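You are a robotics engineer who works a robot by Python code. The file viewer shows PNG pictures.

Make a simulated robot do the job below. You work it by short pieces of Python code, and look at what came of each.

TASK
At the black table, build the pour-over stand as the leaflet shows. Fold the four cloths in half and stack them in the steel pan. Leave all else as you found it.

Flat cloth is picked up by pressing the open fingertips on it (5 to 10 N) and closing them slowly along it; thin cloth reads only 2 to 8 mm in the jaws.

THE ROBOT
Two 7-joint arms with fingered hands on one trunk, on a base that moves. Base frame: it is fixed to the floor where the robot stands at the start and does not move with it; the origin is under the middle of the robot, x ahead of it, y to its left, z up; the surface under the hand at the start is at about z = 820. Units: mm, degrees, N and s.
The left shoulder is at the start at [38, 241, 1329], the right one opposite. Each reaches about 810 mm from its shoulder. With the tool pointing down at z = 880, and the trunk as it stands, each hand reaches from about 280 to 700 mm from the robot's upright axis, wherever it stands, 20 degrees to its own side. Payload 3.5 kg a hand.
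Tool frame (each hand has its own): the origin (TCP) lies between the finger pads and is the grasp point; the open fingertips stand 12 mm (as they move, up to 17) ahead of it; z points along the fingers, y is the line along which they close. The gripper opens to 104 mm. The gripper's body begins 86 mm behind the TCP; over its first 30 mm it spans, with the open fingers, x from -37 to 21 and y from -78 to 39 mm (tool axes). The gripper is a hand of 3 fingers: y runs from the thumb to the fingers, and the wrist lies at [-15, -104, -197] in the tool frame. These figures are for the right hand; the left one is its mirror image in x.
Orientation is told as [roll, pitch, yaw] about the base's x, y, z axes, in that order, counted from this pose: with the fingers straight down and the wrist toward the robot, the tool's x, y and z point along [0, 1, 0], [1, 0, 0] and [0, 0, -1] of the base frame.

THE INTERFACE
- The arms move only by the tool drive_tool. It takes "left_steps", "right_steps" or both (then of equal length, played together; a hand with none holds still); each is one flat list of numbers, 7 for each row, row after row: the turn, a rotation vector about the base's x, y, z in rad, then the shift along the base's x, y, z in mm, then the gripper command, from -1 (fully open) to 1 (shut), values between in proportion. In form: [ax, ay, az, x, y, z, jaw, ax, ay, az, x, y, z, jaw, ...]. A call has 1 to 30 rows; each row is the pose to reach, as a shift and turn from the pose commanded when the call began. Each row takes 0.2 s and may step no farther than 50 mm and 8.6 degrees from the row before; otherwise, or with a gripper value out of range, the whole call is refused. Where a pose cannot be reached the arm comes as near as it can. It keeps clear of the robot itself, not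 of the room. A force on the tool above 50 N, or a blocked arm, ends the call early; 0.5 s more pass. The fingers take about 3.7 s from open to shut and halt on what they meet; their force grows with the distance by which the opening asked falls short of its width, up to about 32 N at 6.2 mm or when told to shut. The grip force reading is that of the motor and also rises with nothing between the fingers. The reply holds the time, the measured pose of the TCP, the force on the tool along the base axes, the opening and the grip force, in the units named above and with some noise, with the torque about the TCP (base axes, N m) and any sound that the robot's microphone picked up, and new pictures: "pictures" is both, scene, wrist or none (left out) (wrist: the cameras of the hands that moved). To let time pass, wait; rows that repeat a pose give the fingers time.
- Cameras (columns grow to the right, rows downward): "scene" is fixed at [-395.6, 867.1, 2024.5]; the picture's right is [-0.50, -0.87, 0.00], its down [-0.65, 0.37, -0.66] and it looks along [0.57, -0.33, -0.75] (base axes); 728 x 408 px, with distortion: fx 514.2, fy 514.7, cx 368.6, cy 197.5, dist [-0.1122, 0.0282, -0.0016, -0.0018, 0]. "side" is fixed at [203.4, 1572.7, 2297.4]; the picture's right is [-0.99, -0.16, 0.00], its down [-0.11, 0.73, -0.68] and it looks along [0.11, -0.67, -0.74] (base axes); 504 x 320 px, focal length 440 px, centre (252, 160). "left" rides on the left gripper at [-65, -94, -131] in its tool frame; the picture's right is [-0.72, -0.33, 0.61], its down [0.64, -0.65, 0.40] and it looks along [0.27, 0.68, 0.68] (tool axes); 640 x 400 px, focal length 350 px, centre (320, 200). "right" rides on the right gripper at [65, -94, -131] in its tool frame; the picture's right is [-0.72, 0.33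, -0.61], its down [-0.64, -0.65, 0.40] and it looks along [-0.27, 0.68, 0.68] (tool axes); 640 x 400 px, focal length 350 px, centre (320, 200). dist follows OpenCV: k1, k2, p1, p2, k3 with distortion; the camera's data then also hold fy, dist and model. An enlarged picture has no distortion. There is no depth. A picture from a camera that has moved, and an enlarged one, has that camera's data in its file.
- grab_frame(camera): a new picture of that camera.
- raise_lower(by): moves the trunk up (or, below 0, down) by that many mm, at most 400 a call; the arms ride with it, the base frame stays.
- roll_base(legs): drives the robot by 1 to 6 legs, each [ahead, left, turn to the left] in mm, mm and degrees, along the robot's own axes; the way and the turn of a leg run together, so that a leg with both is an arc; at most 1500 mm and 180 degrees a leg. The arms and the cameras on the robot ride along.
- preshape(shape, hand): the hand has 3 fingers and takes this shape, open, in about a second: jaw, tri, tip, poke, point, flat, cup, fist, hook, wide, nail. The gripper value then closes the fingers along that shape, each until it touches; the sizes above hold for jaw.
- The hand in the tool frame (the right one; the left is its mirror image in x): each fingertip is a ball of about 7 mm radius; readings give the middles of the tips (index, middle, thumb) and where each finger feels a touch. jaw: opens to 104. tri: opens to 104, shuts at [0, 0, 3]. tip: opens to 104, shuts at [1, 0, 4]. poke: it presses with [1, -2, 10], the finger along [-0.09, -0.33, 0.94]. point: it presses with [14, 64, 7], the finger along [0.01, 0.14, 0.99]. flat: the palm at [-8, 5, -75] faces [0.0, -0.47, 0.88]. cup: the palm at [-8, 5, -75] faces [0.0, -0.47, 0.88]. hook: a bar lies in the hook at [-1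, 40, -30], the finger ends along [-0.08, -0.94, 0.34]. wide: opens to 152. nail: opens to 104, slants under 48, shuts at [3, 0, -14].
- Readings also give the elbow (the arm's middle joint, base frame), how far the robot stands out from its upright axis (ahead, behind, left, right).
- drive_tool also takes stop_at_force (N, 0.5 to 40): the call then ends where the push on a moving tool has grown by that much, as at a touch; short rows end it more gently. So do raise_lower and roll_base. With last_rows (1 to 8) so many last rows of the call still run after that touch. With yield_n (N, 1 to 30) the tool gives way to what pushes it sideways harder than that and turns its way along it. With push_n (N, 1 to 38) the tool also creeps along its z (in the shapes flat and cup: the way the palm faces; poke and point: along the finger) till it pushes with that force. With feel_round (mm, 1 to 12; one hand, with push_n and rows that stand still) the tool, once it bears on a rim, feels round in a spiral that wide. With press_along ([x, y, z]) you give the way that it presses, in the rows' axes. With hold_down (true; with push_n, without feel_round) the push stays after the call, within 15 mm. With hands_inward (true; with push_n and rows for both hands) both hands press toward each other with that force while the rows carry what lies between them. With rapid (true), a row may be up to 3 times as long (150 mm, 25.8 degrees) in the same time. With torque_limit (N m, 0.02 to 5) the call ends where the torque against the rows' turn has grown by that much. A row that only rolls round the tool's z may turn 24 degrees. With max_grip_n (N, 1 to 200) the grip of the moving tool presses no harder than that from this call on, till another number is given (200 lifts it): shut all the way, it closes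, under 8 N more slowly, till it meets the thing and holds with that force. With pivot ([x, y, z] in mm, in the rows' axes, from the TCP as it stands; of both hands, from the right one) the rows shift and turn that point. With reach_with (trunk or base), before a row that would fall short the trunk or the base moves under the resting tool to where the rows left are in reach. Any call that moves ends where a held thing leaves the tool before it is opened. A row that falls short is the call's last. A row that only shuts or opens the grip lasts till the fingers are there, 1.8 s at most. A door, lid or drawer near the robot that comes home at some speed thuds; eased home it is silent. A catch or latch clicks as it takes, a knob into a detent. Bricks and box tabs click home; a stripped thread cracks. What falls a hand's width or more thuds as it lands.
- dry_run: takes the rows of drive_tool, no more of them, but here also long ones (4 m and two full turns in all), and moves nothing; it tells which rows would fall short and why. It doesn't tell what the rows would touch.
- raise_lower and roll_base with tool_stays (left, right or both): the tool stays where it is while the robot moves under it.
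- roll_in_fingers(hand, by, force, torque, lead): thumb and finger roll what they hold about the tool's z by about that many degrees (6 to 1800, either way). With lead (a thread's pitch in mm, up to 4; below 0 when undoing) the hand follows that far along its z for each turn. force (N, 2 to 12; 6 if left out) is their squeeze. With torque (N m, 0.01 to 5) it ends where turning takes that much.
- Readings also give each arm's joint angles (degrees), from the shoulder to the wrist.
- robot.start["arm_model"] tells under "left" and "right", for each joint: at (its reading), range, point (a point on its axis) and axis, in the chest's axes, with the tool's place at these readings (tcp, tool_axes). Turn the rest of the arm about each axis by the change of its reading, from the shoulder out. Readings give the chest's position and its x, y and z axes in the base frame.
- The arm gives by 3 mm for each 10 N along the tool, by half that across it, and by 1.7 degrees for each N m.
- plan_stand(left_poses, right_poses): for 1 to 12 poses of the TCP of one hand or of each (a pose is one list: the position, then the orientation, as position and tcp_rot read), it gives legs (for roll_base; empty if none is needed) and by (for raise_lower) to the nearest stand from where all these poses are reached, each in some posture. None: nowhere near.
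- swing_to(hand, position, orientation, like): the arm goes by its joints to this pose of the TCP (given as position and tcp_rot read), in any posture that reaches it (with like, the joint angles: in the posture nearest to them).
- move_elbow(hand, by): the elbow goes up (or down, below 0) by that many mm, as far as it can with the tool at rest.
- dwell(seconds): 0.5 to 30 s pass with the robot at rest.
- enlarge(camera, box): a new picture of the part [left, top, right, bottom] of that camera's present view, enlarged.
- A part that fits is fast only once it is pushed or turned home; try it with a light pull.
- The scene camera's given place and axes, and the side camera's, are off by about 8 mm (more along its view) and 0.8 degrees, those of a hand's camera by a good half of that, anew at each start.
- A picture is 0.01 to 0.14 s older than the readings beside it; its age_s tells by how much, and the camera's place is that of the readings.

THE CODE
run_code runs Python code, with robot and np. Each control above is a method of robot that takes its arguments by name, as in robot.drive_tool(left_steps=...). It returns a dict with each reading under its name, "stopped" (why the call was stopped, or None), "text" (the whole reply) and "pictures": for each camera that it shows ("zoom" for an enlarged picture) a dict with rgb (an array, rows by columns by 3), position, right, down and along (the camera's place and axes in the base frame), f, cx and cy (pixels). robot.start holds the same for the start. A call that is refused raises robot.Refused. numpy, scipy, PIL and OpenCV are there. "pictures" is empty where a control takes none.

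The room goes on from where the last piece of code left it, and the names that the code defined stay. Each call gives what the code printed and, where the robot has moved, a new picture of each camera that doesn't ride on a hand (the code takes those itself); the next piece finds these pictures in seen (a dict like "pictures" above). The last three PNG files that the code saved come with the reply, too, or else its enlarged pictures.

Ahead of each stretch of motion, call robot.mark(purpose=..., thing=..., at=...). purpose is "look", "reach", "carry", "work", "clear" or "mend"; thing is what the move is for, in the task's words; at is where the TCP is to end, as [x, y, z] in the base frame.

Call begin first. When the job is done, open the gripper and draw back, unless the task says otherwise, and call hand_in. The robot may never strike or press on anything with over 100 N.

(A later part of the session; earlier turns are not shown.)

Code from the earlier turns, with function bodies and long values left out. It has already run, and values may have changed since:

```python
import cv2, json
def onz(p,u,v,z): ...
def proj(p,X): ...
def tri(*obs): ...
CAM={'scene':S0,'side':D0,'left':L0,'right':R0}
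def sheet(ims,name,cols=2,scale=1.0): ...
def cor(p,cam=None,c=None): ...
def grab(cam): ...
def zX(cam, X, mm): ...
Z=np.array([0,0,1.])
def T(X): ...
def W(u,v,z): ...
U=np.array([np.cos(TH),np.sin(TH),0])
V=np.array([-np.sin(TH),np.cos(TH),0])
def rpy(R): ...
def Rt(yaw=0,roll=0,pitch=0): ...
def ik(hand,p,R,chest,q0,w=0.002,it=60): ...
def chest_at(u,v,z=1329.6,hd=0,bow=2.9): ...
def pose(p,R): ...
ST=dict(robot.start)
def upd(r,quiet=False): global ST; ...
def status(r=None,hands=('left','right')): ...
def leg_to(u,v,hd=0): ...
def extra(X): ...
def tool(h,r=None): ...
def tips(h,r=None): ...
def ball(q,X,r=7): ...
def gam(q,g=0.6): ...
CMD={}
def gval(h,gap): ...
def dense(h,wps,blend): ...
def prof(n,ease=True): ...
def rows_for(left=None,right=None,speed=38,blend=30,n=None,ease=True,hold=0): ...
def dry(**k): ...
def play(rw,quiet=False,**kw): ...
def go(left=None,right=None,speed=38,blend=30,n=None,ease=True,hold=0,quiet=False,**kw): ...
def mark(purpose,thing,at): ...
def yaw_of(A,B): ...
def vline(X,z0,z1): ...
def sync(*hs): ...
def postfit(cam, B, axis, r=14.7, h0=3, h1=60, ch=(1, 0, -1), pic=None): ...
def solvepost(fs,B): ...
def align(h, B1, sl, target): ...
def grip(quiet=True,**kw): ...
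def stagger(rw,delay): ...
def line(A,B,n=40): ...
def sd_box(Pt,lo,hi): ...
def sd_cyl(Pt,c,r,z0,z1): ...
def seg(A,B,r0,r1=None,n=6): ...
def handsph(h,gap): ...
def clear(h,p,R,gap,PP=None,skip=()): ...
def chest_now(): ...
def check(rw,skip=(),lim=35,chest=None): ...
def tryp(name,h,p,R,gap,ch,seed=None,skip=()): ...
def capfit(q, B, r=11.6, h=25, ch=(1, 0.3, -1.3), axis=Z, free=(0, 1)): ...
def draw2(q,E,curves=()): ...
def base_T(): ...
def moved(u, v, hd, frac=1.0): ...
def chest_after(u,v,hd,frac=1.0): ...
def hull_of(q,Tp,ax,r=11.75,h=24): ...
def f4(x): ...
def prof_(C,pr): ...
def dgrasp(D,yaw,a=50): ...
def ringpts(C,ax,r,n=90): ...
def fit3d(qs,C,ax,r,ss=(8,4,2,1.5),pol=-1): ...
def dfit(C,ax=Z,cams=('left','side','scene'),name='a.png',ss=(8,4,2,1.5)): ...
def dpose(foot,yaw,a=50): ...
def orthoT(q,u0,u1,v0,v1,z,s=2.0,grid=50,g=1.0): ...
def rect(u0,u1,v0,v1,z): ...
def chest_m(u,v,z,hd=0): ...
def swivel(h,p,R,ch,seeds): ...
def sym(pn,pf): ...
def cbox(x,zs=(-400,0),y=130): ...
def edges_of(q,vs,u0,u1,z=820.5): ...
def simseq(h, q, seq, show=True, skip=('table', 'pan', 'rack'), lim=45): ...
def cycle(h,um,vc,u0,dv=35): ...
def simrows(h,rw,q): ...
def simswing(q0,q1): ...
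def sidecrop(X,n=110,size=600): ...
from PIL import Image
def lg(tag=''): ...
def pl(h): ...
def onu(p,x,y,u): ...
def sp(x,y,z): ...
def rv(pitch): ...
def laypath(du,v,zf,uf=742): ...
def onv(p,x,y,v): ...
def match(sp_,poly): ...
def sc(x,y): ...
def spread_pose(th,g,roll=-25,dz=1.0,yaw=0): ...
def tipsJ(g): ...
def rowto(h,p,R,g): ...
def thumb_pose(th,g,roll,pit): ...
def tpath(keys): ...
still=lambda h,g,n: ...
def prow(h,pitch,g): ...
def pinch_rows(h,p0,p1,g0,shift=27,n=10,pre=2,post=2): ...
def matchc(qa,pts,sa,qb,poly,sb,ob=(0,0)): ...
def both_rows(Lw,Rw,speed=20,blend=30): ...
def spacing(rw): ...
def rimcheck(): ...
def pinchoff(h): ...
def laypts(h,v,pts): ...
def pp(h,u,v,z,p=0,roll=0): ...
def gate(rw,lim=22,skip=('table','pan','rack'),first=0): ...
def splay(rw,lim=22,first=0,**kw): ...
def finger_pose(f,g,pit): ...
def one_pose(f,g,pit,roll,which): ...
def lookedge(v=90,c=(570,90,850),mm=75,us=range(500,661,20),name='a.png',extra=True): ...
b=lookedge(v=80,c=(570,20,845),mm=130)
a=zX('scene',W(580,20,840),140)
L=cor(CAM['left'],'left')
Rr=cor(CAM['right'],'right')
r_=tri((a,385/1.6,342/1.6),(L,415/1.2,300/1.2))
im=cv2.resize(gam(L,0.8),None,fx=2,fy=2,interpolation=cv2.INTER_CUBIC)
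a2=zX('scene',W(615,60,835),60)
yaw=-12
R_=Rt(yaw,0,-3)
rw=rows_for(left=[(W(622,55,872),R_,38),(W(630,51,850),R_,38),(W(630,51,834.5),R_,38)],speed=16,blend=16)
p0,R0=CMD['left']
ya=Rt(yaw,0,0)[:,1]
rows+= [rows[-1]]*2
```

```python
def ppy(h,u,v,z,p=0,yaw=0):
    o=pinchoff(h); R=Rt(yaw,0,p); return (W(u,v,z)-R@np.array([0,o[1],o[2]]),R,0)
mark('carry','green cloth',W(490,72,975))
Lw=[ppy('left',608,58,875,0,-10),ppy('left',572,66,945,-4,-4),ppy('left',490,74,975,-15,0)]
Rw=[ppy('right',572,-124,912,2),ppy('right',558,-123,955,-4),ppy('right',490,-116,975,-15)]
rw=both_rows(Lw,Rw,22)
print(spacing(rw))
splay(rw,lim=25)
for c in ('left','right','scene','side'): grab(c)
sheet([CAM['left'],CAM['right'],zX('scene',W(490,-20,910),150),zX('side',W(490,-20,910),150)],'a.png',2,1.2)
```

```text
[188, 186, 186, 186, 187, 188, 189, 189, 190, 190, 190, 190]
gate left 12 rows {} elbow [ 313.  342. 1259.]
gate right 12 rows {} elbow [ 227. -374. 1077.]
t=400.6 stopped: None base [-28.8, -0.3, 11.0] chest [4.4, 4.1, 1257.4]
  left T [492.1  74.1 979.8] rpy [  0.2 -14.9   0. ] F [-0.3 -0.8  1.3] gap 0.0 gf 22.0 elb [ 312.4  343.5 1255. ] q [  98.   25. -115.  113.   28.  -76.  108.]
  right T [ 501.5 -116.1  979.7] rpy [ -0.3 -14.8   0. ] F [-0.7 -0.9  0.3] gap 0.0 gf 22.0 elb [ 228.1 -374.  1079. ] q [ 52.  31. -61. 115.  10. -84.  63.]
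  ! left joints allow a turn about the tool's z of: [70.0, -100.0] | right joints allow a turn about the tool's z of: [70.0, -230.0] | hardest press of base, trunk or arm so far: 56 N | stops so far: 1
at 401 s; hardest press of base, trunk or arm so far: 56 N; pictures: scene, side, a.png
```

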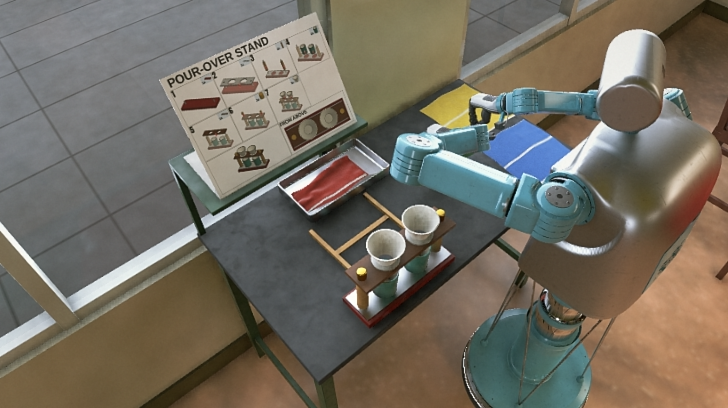

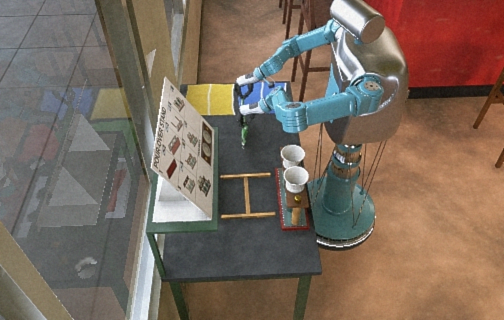

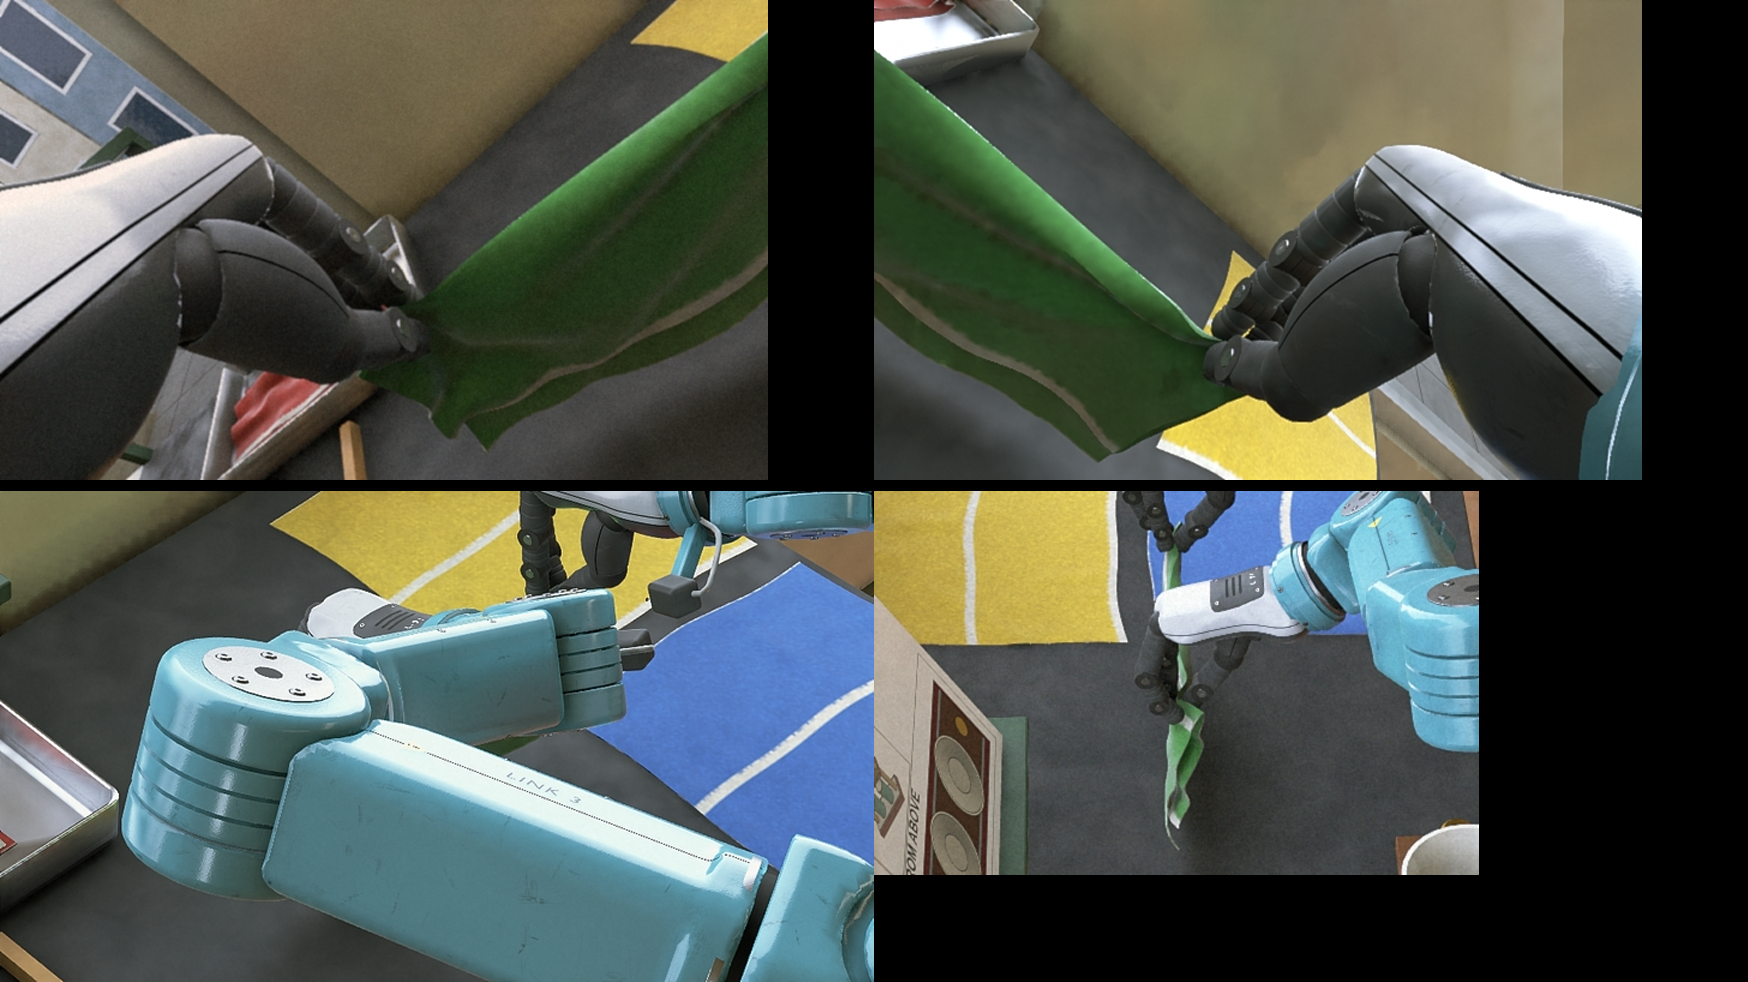

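```python
def orthoU(q,u,v0,v1,z0,z1,s=3,g=0.6):
    vs=v1-np.arange(int((v1-v0)*s))/s; zs=z1-np.arange(int((z1-z0)*s))/s
    A,B_=np.meshgrid(zs,vs,indexing='ij'); X=u*U+B_[...,None]*V+A[...,None]*Z
    uv=proj(q,X).astype(np.float32); uv[((X-q['position'])@q['along'])<=0]=-10
    im=cv2.remap(gam(q,g),uv[...,0],uv[...,1],cv2.INTER_CUBIC)
    for z in range(int(np.ceil(z0/20))*20,int(z1),20):
        r_=int((z1-z)*s); cv2.putText(im,str(z),(2,r_+4),0,0.38,(255,0,255),1)
        for v in range(int(np.ceil(v0/50))*50,int(v1),50): cv2.drawMarker(im,(int((v1-v)*s),r_),(255,0,255),cv2.MARKER_CROSS,5,1)
    for v in range(int(np.ceil(v0/50))*50,int(v1),50): cv2.putText(im,str(v),(int((v1-v)*s)-14,12),0,0.38,(255,0,255),1)
    return im
L=cor(CAM['left'],'left'); Rr=cor(CAM['right'],'right')
sheet([orthoU(L,490,-160,130,830,1000),orthoU(Rr,490,-160,130,830,1000)],'a.png',2,1)
b=zX('side',W(490,90,915),60); sheet([gam(b,0.8),gam(zX('left',W(490,90,880),50),0.55)],'b.png',2,1.4)
```

```text
at 402 s; hardest press of base, trunk or arm so far: 56 N; pictures: a.png, b.png
```

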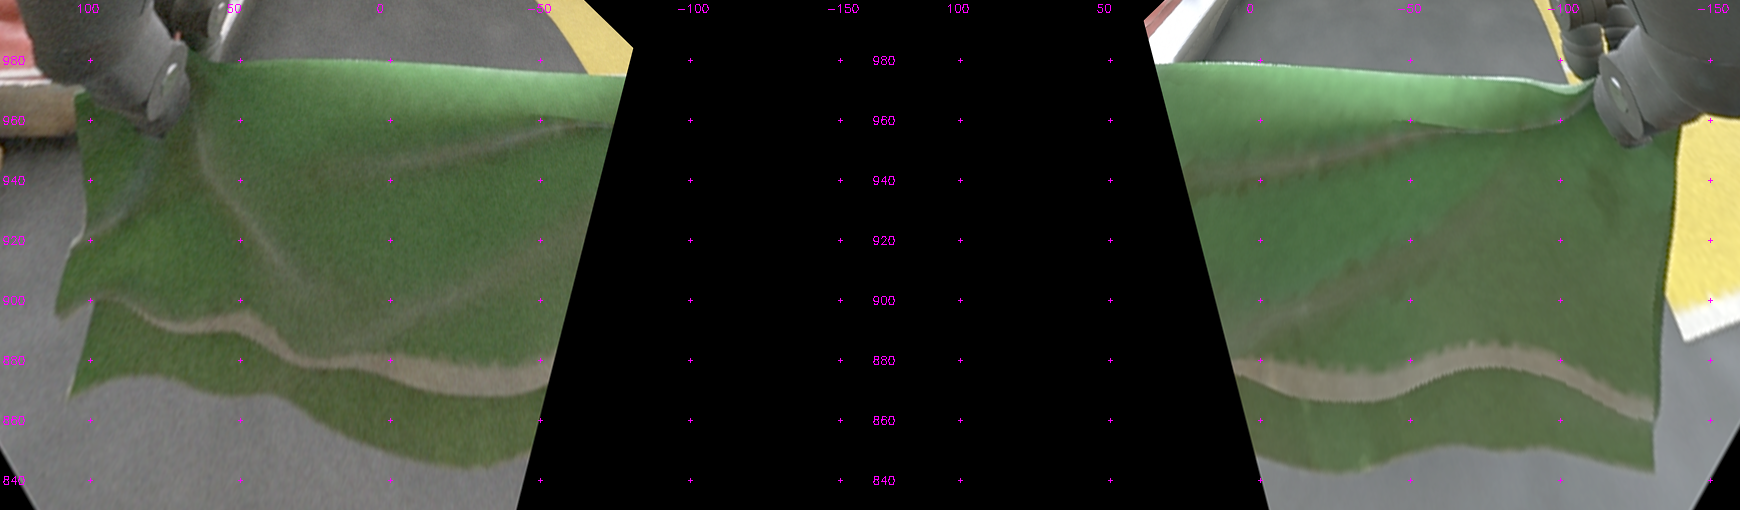

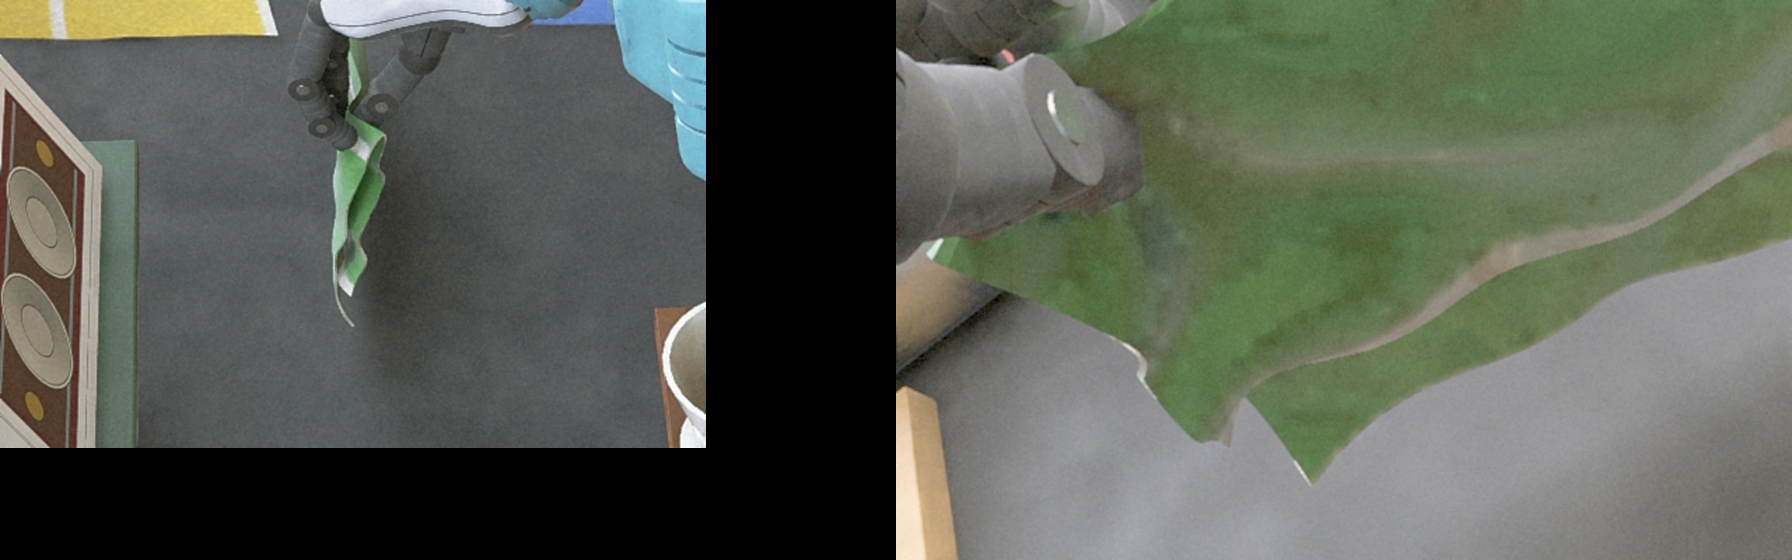

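```python
u0,v0,_=base_T(); print(u0,v0)
for h in ('left','right'):
    p=T(CMD[h][0]); rel=p-[u0,v0,0]
    seq=[('now',(u0,v0),p,(0,0,-15)),('roll',(48,312),rel+[48,312,0],(0,0,-15))]
    for u,z,pt in [(600,952,-28),(640,932,-28),(695,895,-27),(738,874,-26),(760,850,-25)]:
        P_,R_,_=pp(h,u,380 if h=='left' else 191,z,pt); seq.append((str(u),(48,312),T(P_),(0,0,pt)))
    simseq(h,np.array(ST[h+'_joint angles']),seq,skip=('table','rack'),lim=45)
```

```text
-28.300486009415213 5.349064556620527
  left now err 0 elb [ 311.  344. 1255.] q [  97.   24. -115.  113.   28.  -76.  108.] {}
  left roll err 0 elb [ 387.  651. 1255.] q [  97.   24. -115.  113.   28.  -76.  108.] {'shelf': 14, 'leaflet': 41}
  left 600 err 0 elb [ 389.  636. 1222.] q [  91.   21. -120.  107.    8.  -79.  116.] {'shelf': 14, 'leaflet': 42, 'dripL': 34}
  left 640 err 0 elb [ 391.  624. 1211.] q [  89.   18. -120.   95.    8.  -70.  116.] {'shelf': 25, 'dripL': 37}
  left 695 err 0 elb [ 392.  593. 1186.] q [  84.   12. -120.   74.    8.  -57.  115.] {'shelf': 44, 'pan': 32}
  left 738 err 0 elb [ 389.  557. 1164.] q [  80.    6. -120.   54.   11.  -44.  112.] {'shelf': 37, 'pan': 23}
  left 760 err 0 elb [ 376.  514. 1136.] q [  74.   -3. -120.   32.   14.  -32.  108.] {'shelf': 38, 'wall': 32, 'pan': 1}
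  right now err 0 elb [ 227. -374. 1080.] q [ 51.  32. -60. 115.  10. -84.  64.] {}
  right roll err 0 elb [ 303.  -68. 1080.] q [ 51.  32. -60. 115.  10. -84.  64.] {'shelf': 35}
  right 600 err 0 elb [ 287.  -66. 1062.] q [ 46.  32. -64. 109.  -9. -71.  71.] {'shelf': 35}
  right 640 err 0 elb [ 299.  -49. 1063.] q [ 48.  28. -64.  97.  -9. -63.  71.] {'shelf': 44}
  right 695 err 0 elb [ 320.  -13. 1066.] q [ 52.  21. -65.  77.  -9. -51.  72.] {'pan': 37}
  right 738 err 0 elb [ 341.   27. 1078.] q [ 56.  13. -65.  56.  -8. -39.  72.] {'wall': 43, 'shelfpost': 33, 'pan': 18}
  right 760 err 0 elb [ 353.   71. 1090.] q [ 59.   5. -65.  36. -10. -28.  74.] {'wall': 21, 'shelfpost': 27, 'pan': -7}
at 402 s; hardest press of base, trunk or arm so far: 56 N; pictures: none, as the robot has not moved
```

```python
for (uu,zz,pt) in [(482,968,-20),(485,966,-22)]:
  for h in ('left','right'):
    P_,R_,_=pp(h,uu,74 if h=='left' else -115,zz,pt); p=T(P_); rel=p-[u0,v0,0]
    seq=[('now',(u0,v0),p,(0,0,pt)),('mid',(10,159),rel+[10,159,0],(0,0,pt)),('roll',(48,312),rel+[48,312,0],(0,0,pt))]
    for u,z,pt2 in [(600,947,-28),(640,928,-28)]:
        P_,R_,_=pp(h,u,380 if h=='left' else 191,z,pt2); seq.append((str(u),(48,312),T(P_),(0,0,pt2)))
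    simseq(h,np.array(ST[h+'_joint angles']),seq,skip=('table','rack'),lim=60)
```

```text
left now err 0 elb [ 311.  342. 1244.] q [  95.   23. -117.  116.   20.  -81.  113.] {}
  left mid err 0 elb [ 350.  495. 1244.] q [  95.   23. -117.  116.   20.  -81.  113.] {'dripR': 44}
  left roll err 0 elb [ 388.  648. 1244.] q [  95.   23. -117.  116.   20.  -81.  113.] {'shelf': 33, 'leaflet': 59, 'dripR': 36, 'dripL': 48}
  left 600 err 0 elb [ 390.  635. 1220.] q [  91.   20. -121.  106.    8.  -79.  117.] {'shelf': 28, 'leaflet': 57, 'dripR': 48, 'dripL': 31}
  left 640 err 0 elb [ 391.  622. 1209.] q [  89.   18. -121.   95.    8.  -70.  117.] {'shelf': 30, 'leaflet': 59, 'pan': 51, 'dripR': 51, 'dripL': 34}
  right now err 0 elb [ 214. -380. 1071.] q [ 48.  33. -63. 118.   1. -82.  67.] {}
  right mid err 0 elb [ 252. -227. 1071.] q [ 48.  33. -63. 118.   1. -82.  67.] {}
  right roll err 0 elb [ 290.  -74. 1071.] q [ 48.  33. -63. 118.   1. -82.  67.] {'shelf': 45}
  right 600 err 0 elb [ 286.  -66. 1061.] q [ 46.  32. -65. 109. -10. -71.  72.] {'shelf': 43}
  right 640 err 0 elb [ 299.  -49. 1063.] q [ 48.  28. -65.  97. -10. -63.  72.] {'shelf': 47, 'pan': 53}
  left now err 0 elb [ 312.  340. 1240.] q [  94.   23. -118.  115.   17.  -82.  115.] {}
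  left mid err 0 elb [ 350.  493. 1240.] q [  94.   23. -118.  115.   17.  -82.  115.] {'dripR': 37}
  left roll err 0 elb [ 388.  646. 1240.] q [  94.   23. -118.  115.   17.  -82.  115.] {'shelf': 34, 'dripR': 29, 'dripL': 41}
  left 600 err 0 elb [ 390.  635. 1220.] q [  91.   20. -121.  106.    8.  -78.  117.] {'shelf': 29, 'leaflet': 58, 'dripR': 48, 'dripL': 31}
  left 640 err 0 elb [ 391.  622. 1209.] q [  89.   18. -121.   95.    8.  -70.  117.] {'shelf': 30, 'leaflet': 59, 'pan': 51, 'dripR': 51, 'dripL': 34}
  right now err 0 elb [ 211. -381. 1068.] q [ 47.  34. -63. 118.  -1. -81.  68.] {}
  right mid err 0 elb [ 249. -227. 1068.] q [ 47.  34. -63. 118.  -1. -81.  68.] {}
  right roll err 0 elb [ 287.  -74. 1068.] q [ 47.  34. -63. 118.  -1. -81.  68.] {'shelf': 46}
  right 600 err 0 elb [ 286.  -66. 1061.] q [ 46.  32. -65. 109. -10. -71.  72.] {'shelf': 44}
  right 640 err 0 elb [ 299.  -49. 1063.] q [ 48.  28. -65.  97. -10. -63.  72.] {'shelf': 47, 'pan': 53}
at 402 s; hardest press of base, trunk or arm so far: 56 N; pictures: none, as the robot has not moved
```

```python
mark('carry','green cloth',W(760,380,850))
rw=both_rows([pp('left',482,74,968,-20)],[pp('right',482,-115,968,-20)],8,blend=4)
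splay(rw,lim=25)
r=robot.roll_base(legs=[leg_to(48,312)]); upd(r); sync(); status(); print(base_T())
for c in ('left','right','scene','side'): grab(c)
sheet([CAM['left'],CAM['right'],zX('scene',W(650,290,880),190),zX('side',W(560,290,900),190)],'a.png',2,1.2)
```

```text
gate left 2 rows {} elbow [ 313.  342. 1243.]
gate right 2 rows {} elbow [ 214. -380. 1068.]
t=402.4 stopped: None base [-28.8, -0.3, 11.0] chest [4.3, 4.1, 1257.3]
  left T [483.4  73.9 973.1] rpy [  0.3 -20.1  -0.1] F [ 0.1 -0.8  1.6] gap 0.0 gf 21.8 elb [ 313.8  340.1 1246. ] q [  96.   24. -118.  116.   20.  -81.  114.]
  right T [ 493.4 -115.   973.6] rpy [  0.1 -19.9  -0.1] F [-0.3 -0.6  0.4] gap 0.0 gf 22.2 elb [ 213.8 -379.3 1068. ] q [ 48.  32. -62. 118.   2. -82.  67.]
  ! left joints allow a turn about the tool's z of: [360.0, -90.0] | right joints allow a turn about the tool's z of: [80.0, -240.0] | hardest press of base, trunk or arm so far: 56 N | stops so far: 1
t=404.9 stopped: None base [-12.5, 320.7, 11.1] chest [19.4, 325.1, 1257.2]
  left T [560.6 388.1 972.9] rpy [  0.3 -20.    0.2] F [-0.5 -0.7  1.5] gap 0.0 gf 21.5 elb [ 389.4  652.3 1246. ] q [  96.   24. -118.  116.   20.  -81.  114.]
  right T [571.9 199.4 973.6] rpy [  0.1 -19.8   0.2] F [-0.9 -0.3  0.5] gap 0.0 gf 22.3 elb [ 293.6  -66.8 1068. ] q [ 48.  32. -62. 118.   2. -82.  67.]
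  ! hardest press of base, trunk or arm so far: 56 N | stops so far: 1
t=404.9 stopped: None base [-12.5, 320.7, 11.1] chest [19.4, 325.1, 1257.2]
  left T [560.6 388.1 972.9] rpy [  0.3 -20.    0.2] F [-0.5 -0.7  1.5] gap 0.0 gf 21.5 elb [ 389.4  652.3 1246. ] q [  96.   24. -118.  116.   20.  -81.  114.]
  right T [571.9 199.4 973.6] rpy [  0.1 -19.8   0.2] F [-0.9 -0.3  0.5] gap 0.0 gf 22.3 elb [ 293.6  -66.8 1068. ] q [ 48.  32. -62. 118.   2. -82.  67.]
  ! hardest press of base, trunk or arm so far: 56 N | stops so far: 1
(np.float64(50.582245226742764), np.float64(316.93244779893024), -0.20000000000000107)
at 405 s; hardest press of base, trunk or arm so far: 56 N; pictures: scene, side, a.png
```

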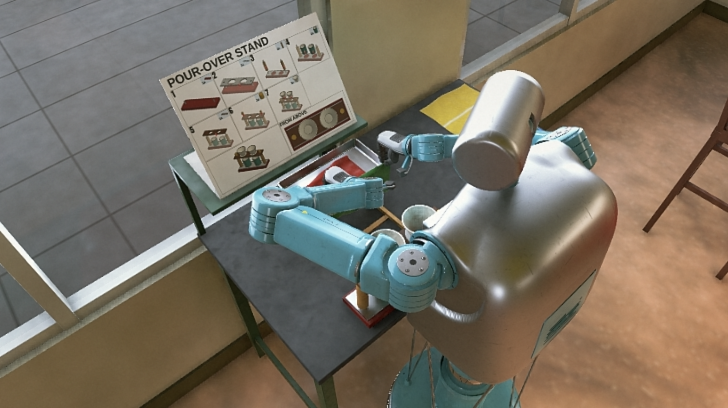

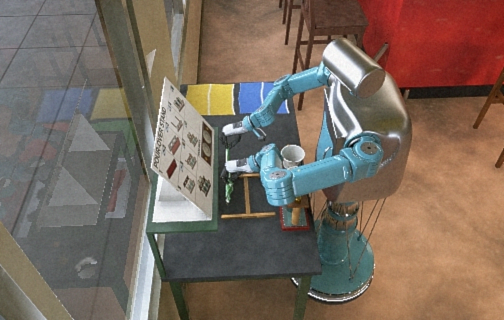

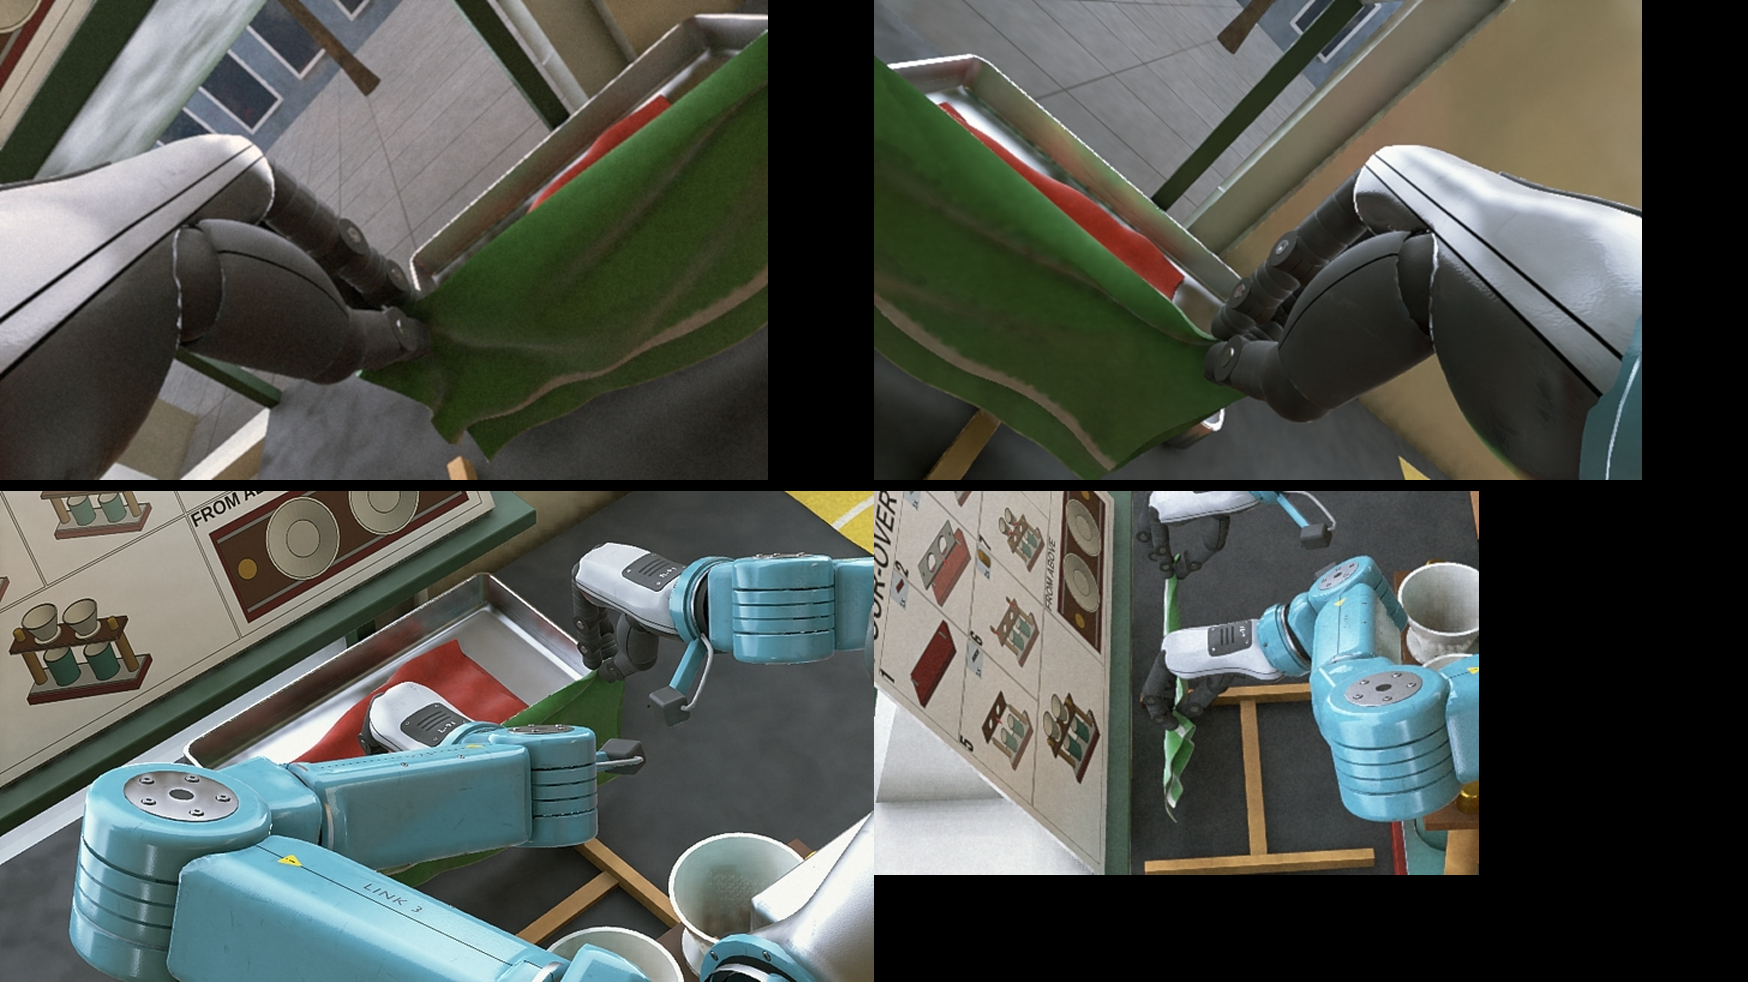

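```python
pts=[(600,947,-28),(640,926,-28),(695,895,-27),(740,874,-26),(760,853,-25)]
Lw=laypts('left',381,pts); Rw=laypts('right',192,pts)
rw=both_rows(Lw,Rw,16); print(spacing(rw))
splay(rw,lim=20)
for c in ('left','right','scene','side'): grab(c)
sheet([CAM['left'],CAM['right'],zX('scene',W(700,290,850),150),zX('side',W(660,290,860),150)],'a.png',2,1.2)
```

```text
[189, 189, 189, 189, 189, 189, 189, 189, 189, 189, 189, 189, 189, 189, 189, 189, 189]
gate left 17 rows {'shelf': 27, 'wall': 45, 'dripL': 33} elbow [ 382.  524. 1141.]
gate right 17 rows {'shelf': 38, 'wall': 35, 'shelfpost': 29} elbow [ 354.   65. 1087.]
t=409.9 stopped: None base [-12.5, 321.2, 11.0] chest [19.4, 325.2, 1256.8]
  left T [759.9 380.9 858.1] rpy [ -0.2 -25.    0.1] F [-0.8 -0.6  2.3] gap 0.0 gf 21.9 elb [ 380.8  527.6 1136. ] q [  74.   -0. -116.   37.   12.  -35.  106.]
  right T [771.2 191.5 859.3] rpy [  0.2 -25.2   0. ] F [-0.7 -0.5  0.8] gap 0.0 gf 22.0 elb [ 352.6   65.2 1085. ] q [ 59.   7. -64.  40. -10. -30.  72.]
  ! left joints allow a turn about the tool's z of: [50.0, -20.0] | right joints allow a turn about the tool's z of: [30.0, -20.0] | hardest press of base, trunk or arm so far: 56 N | stops so far: 1
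at 410 s; hardest press of base, trunk or arm so far: 56 N; pictures: scene, side, a.png
```

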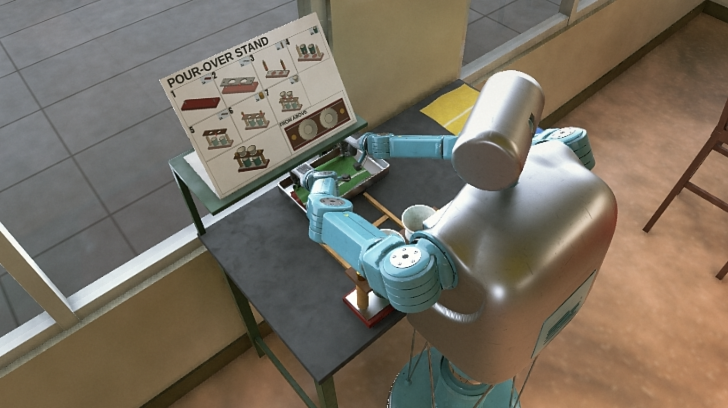

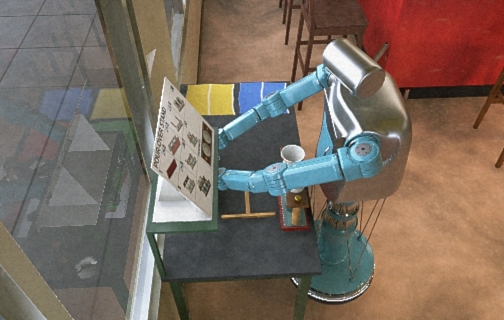

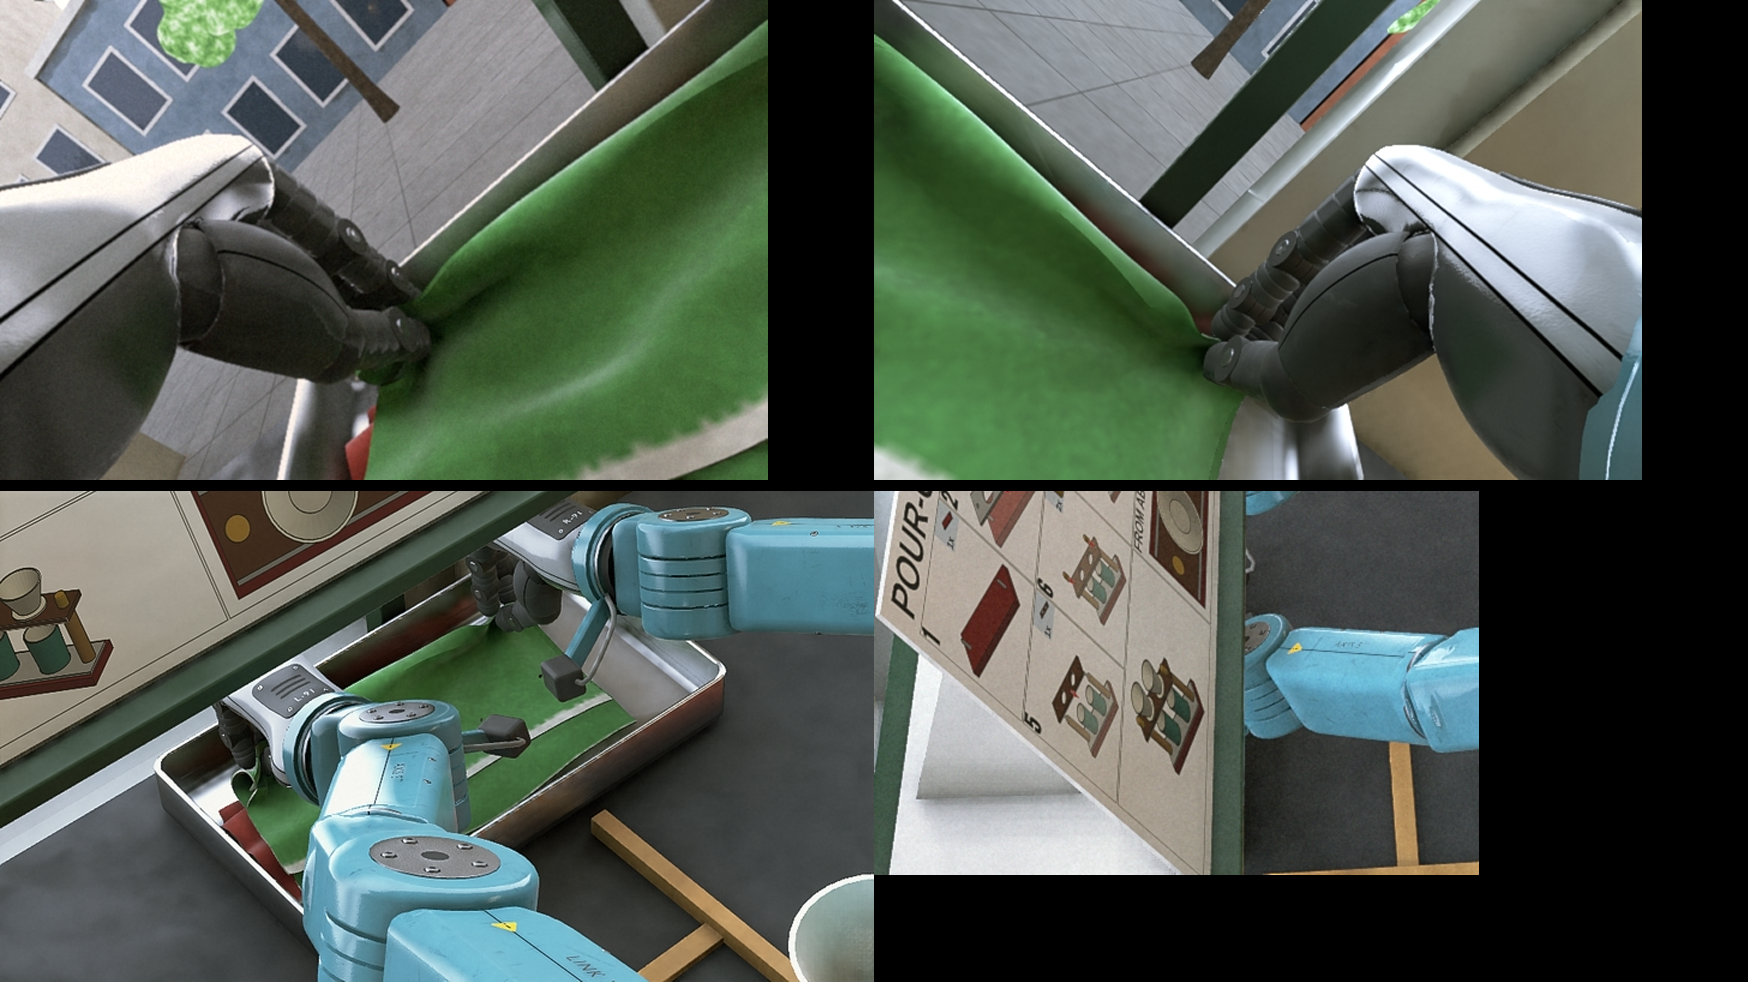

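```python
a=zX('scene',W(690,280,840),110)
sheet([orthoT(a,600,810,110,450,830,3.5,g=0.8)],'a.png',1,1)
sheet([gam(zX('scene',W(660,250,840),60),0.8)],'b.png',1,2)
```

```text
at 410 s; hardest press of base, trunk or arm so far: 56 N; pictures: a.png, b.png
```

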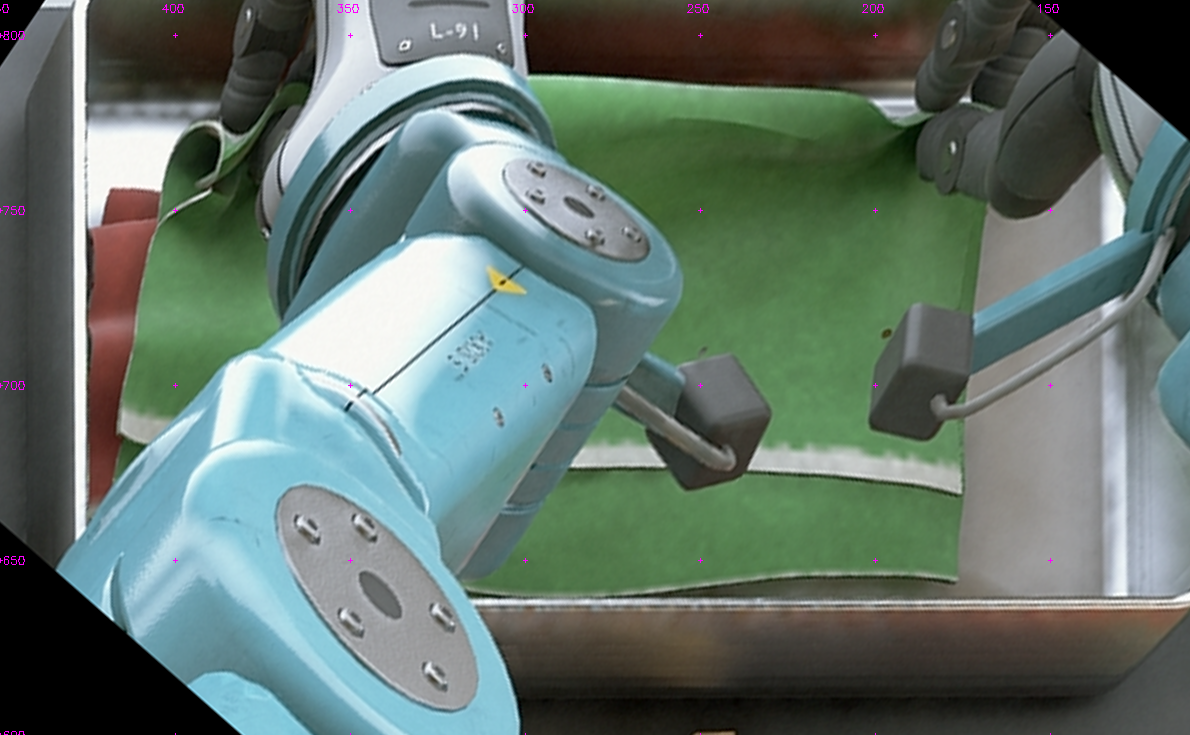

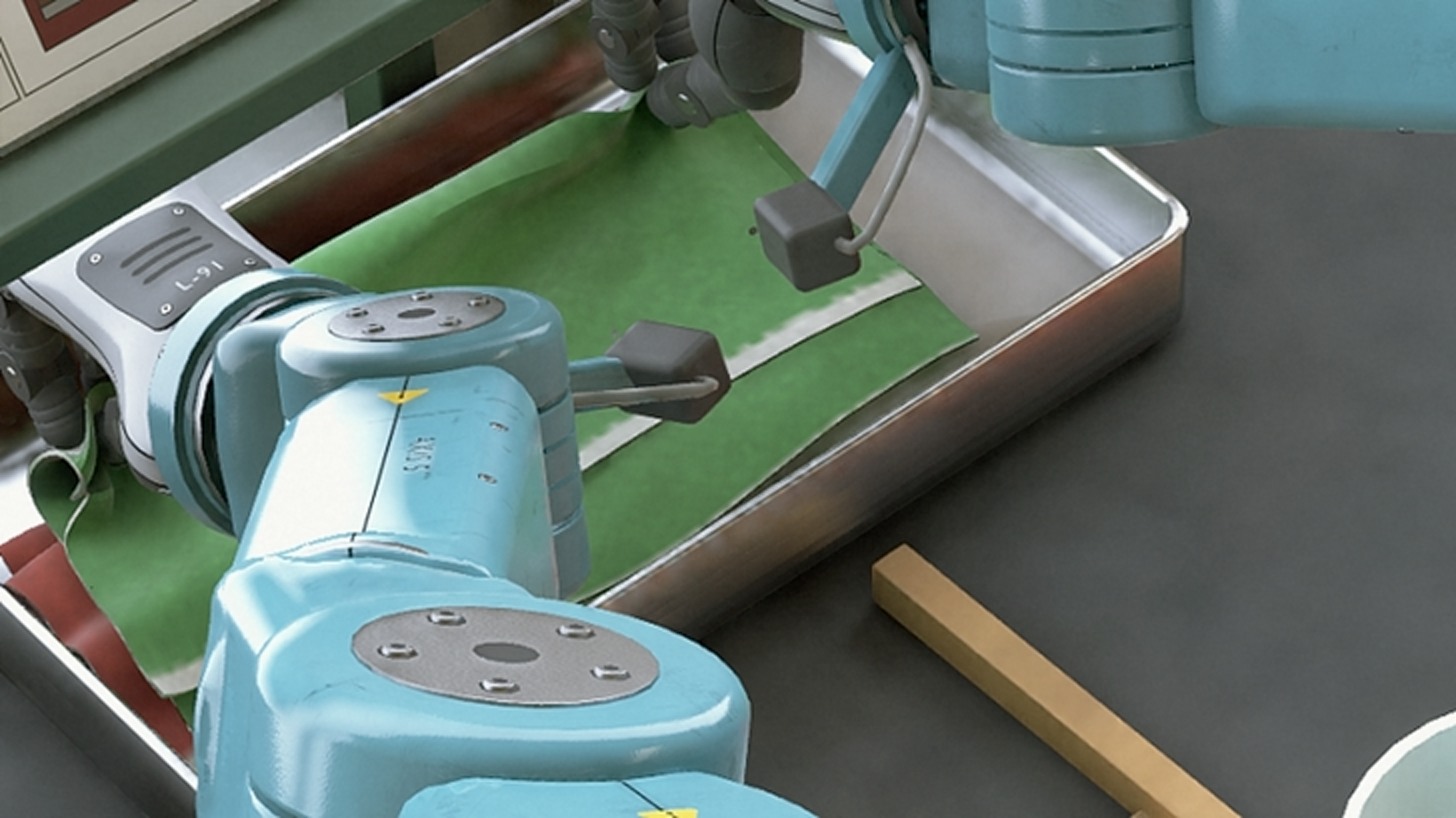

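```python
mark('mend','green cloth',W(648,381,936))
pts=[(735,873,-26),(695,905,-27),(666,928,-28),(648,936,-29)]
rw=both_rows(laypts('left',381,pts),laypts('right',192,pts),16)
splay(rw,lim=18)
for c in ('left','right','scene','side'): grab(c)
sheet([gam(CAM['left'],0.7),gam(CAM['right'],0.7),gam(zX('scene',W(660,250,870),90),0.8),zX('side',W(660,290,860),150)],'a.png',2,1.2)
```

```text
gate left 11 rows {'shelf': 36} elbow [ 391.  632. 1197.]
gate right 11 rows {'shelf': 47, 'wall': 40, 'shelfpost': 31} elbow [ 301.  -45. 1060.]
t=412.6 stopped: None base [-12.5, 321.2, 11.0] chest [19.2, 325.3, 1257.7]
  left T [647.7 381.5 940.5] rpy [  0.  -28.9  -0.1] F [-0.2 -1.5  2. ] gap 0.0 gf 22.0 elb [ 391.1  630.6 1199. ] q [  87.   19. -116.   94.    6.  -70.  113.]
  right T [658.6 191.5 942.9] rpy [  0.1 -29.    0. ] F [-0.8 -0.9  0.8] gap 0.0 gf 22.2 elb [ 302.6  -47.2 1064. ] q [ 49.  28. -64.  97.  -9. -62.  72.]
  ! left joints allow a turn about the tool's z of: [360.0, -130.0] | right joints allow a turn about the tool's z of: [160.0, -80.0] | hardest press of base, trunk or arm so far: 56 N | stops so far: 1
at 413 s; hardest press of base, trunk or arm so far: 56 N; pictures: scene, side, a.png
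```

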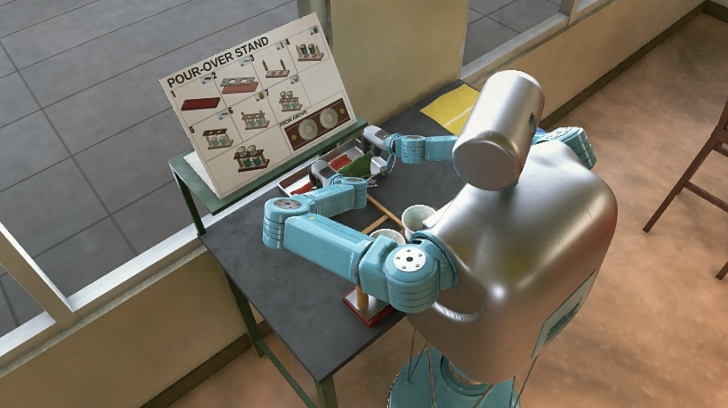

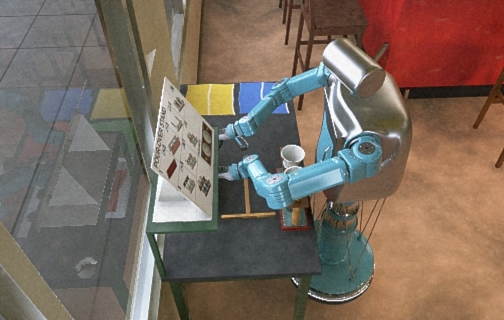

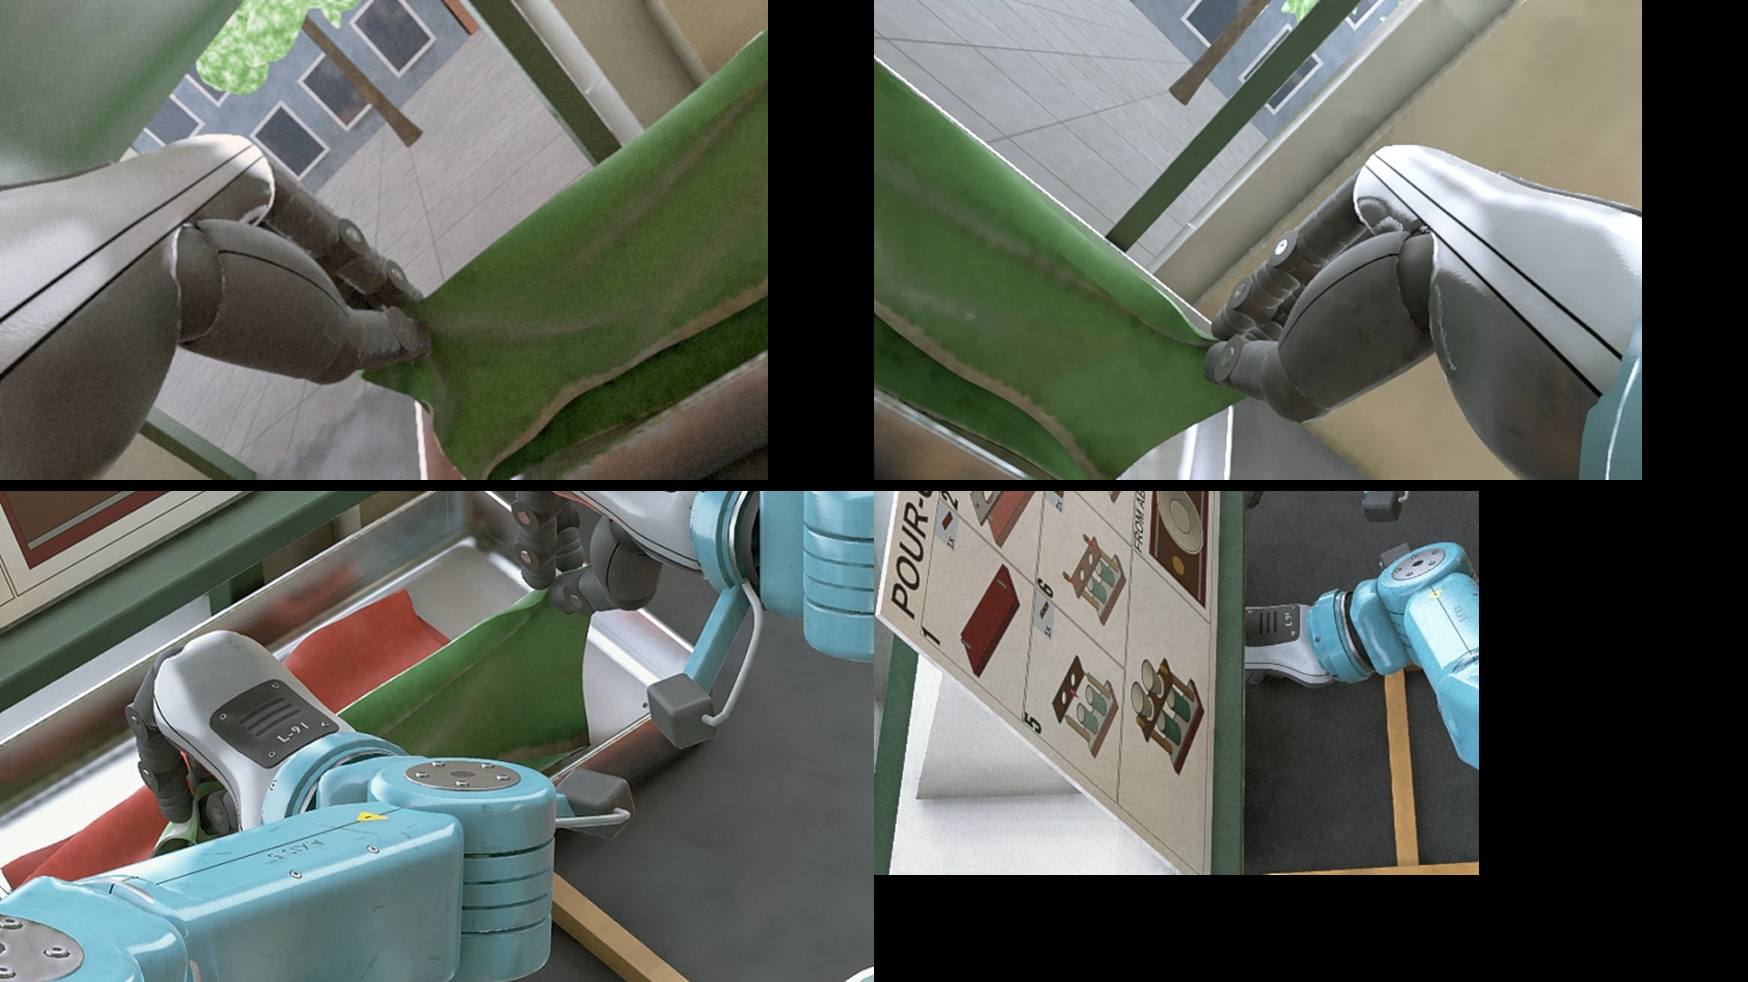

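```python
L=cor(CAM['left'],'left'); Rr=cor(CAM['right'],'right')
a=zX('scene',W(650,220,850),50)
sheet([orthoU(L,650,150,440,800,960,3,0.55),orthoU(Rr,650,150,440,800,960,3,0.55),orthoU(a,650,150,440,800,960,3,0.55)],'a.png',2,1)
sheet([gam(a,0.6)],'b.png',1,2)
```

```text
at 413 s; hardest press of base, trunk or arm so far: 56 N; pictures: a.png, b.png
```

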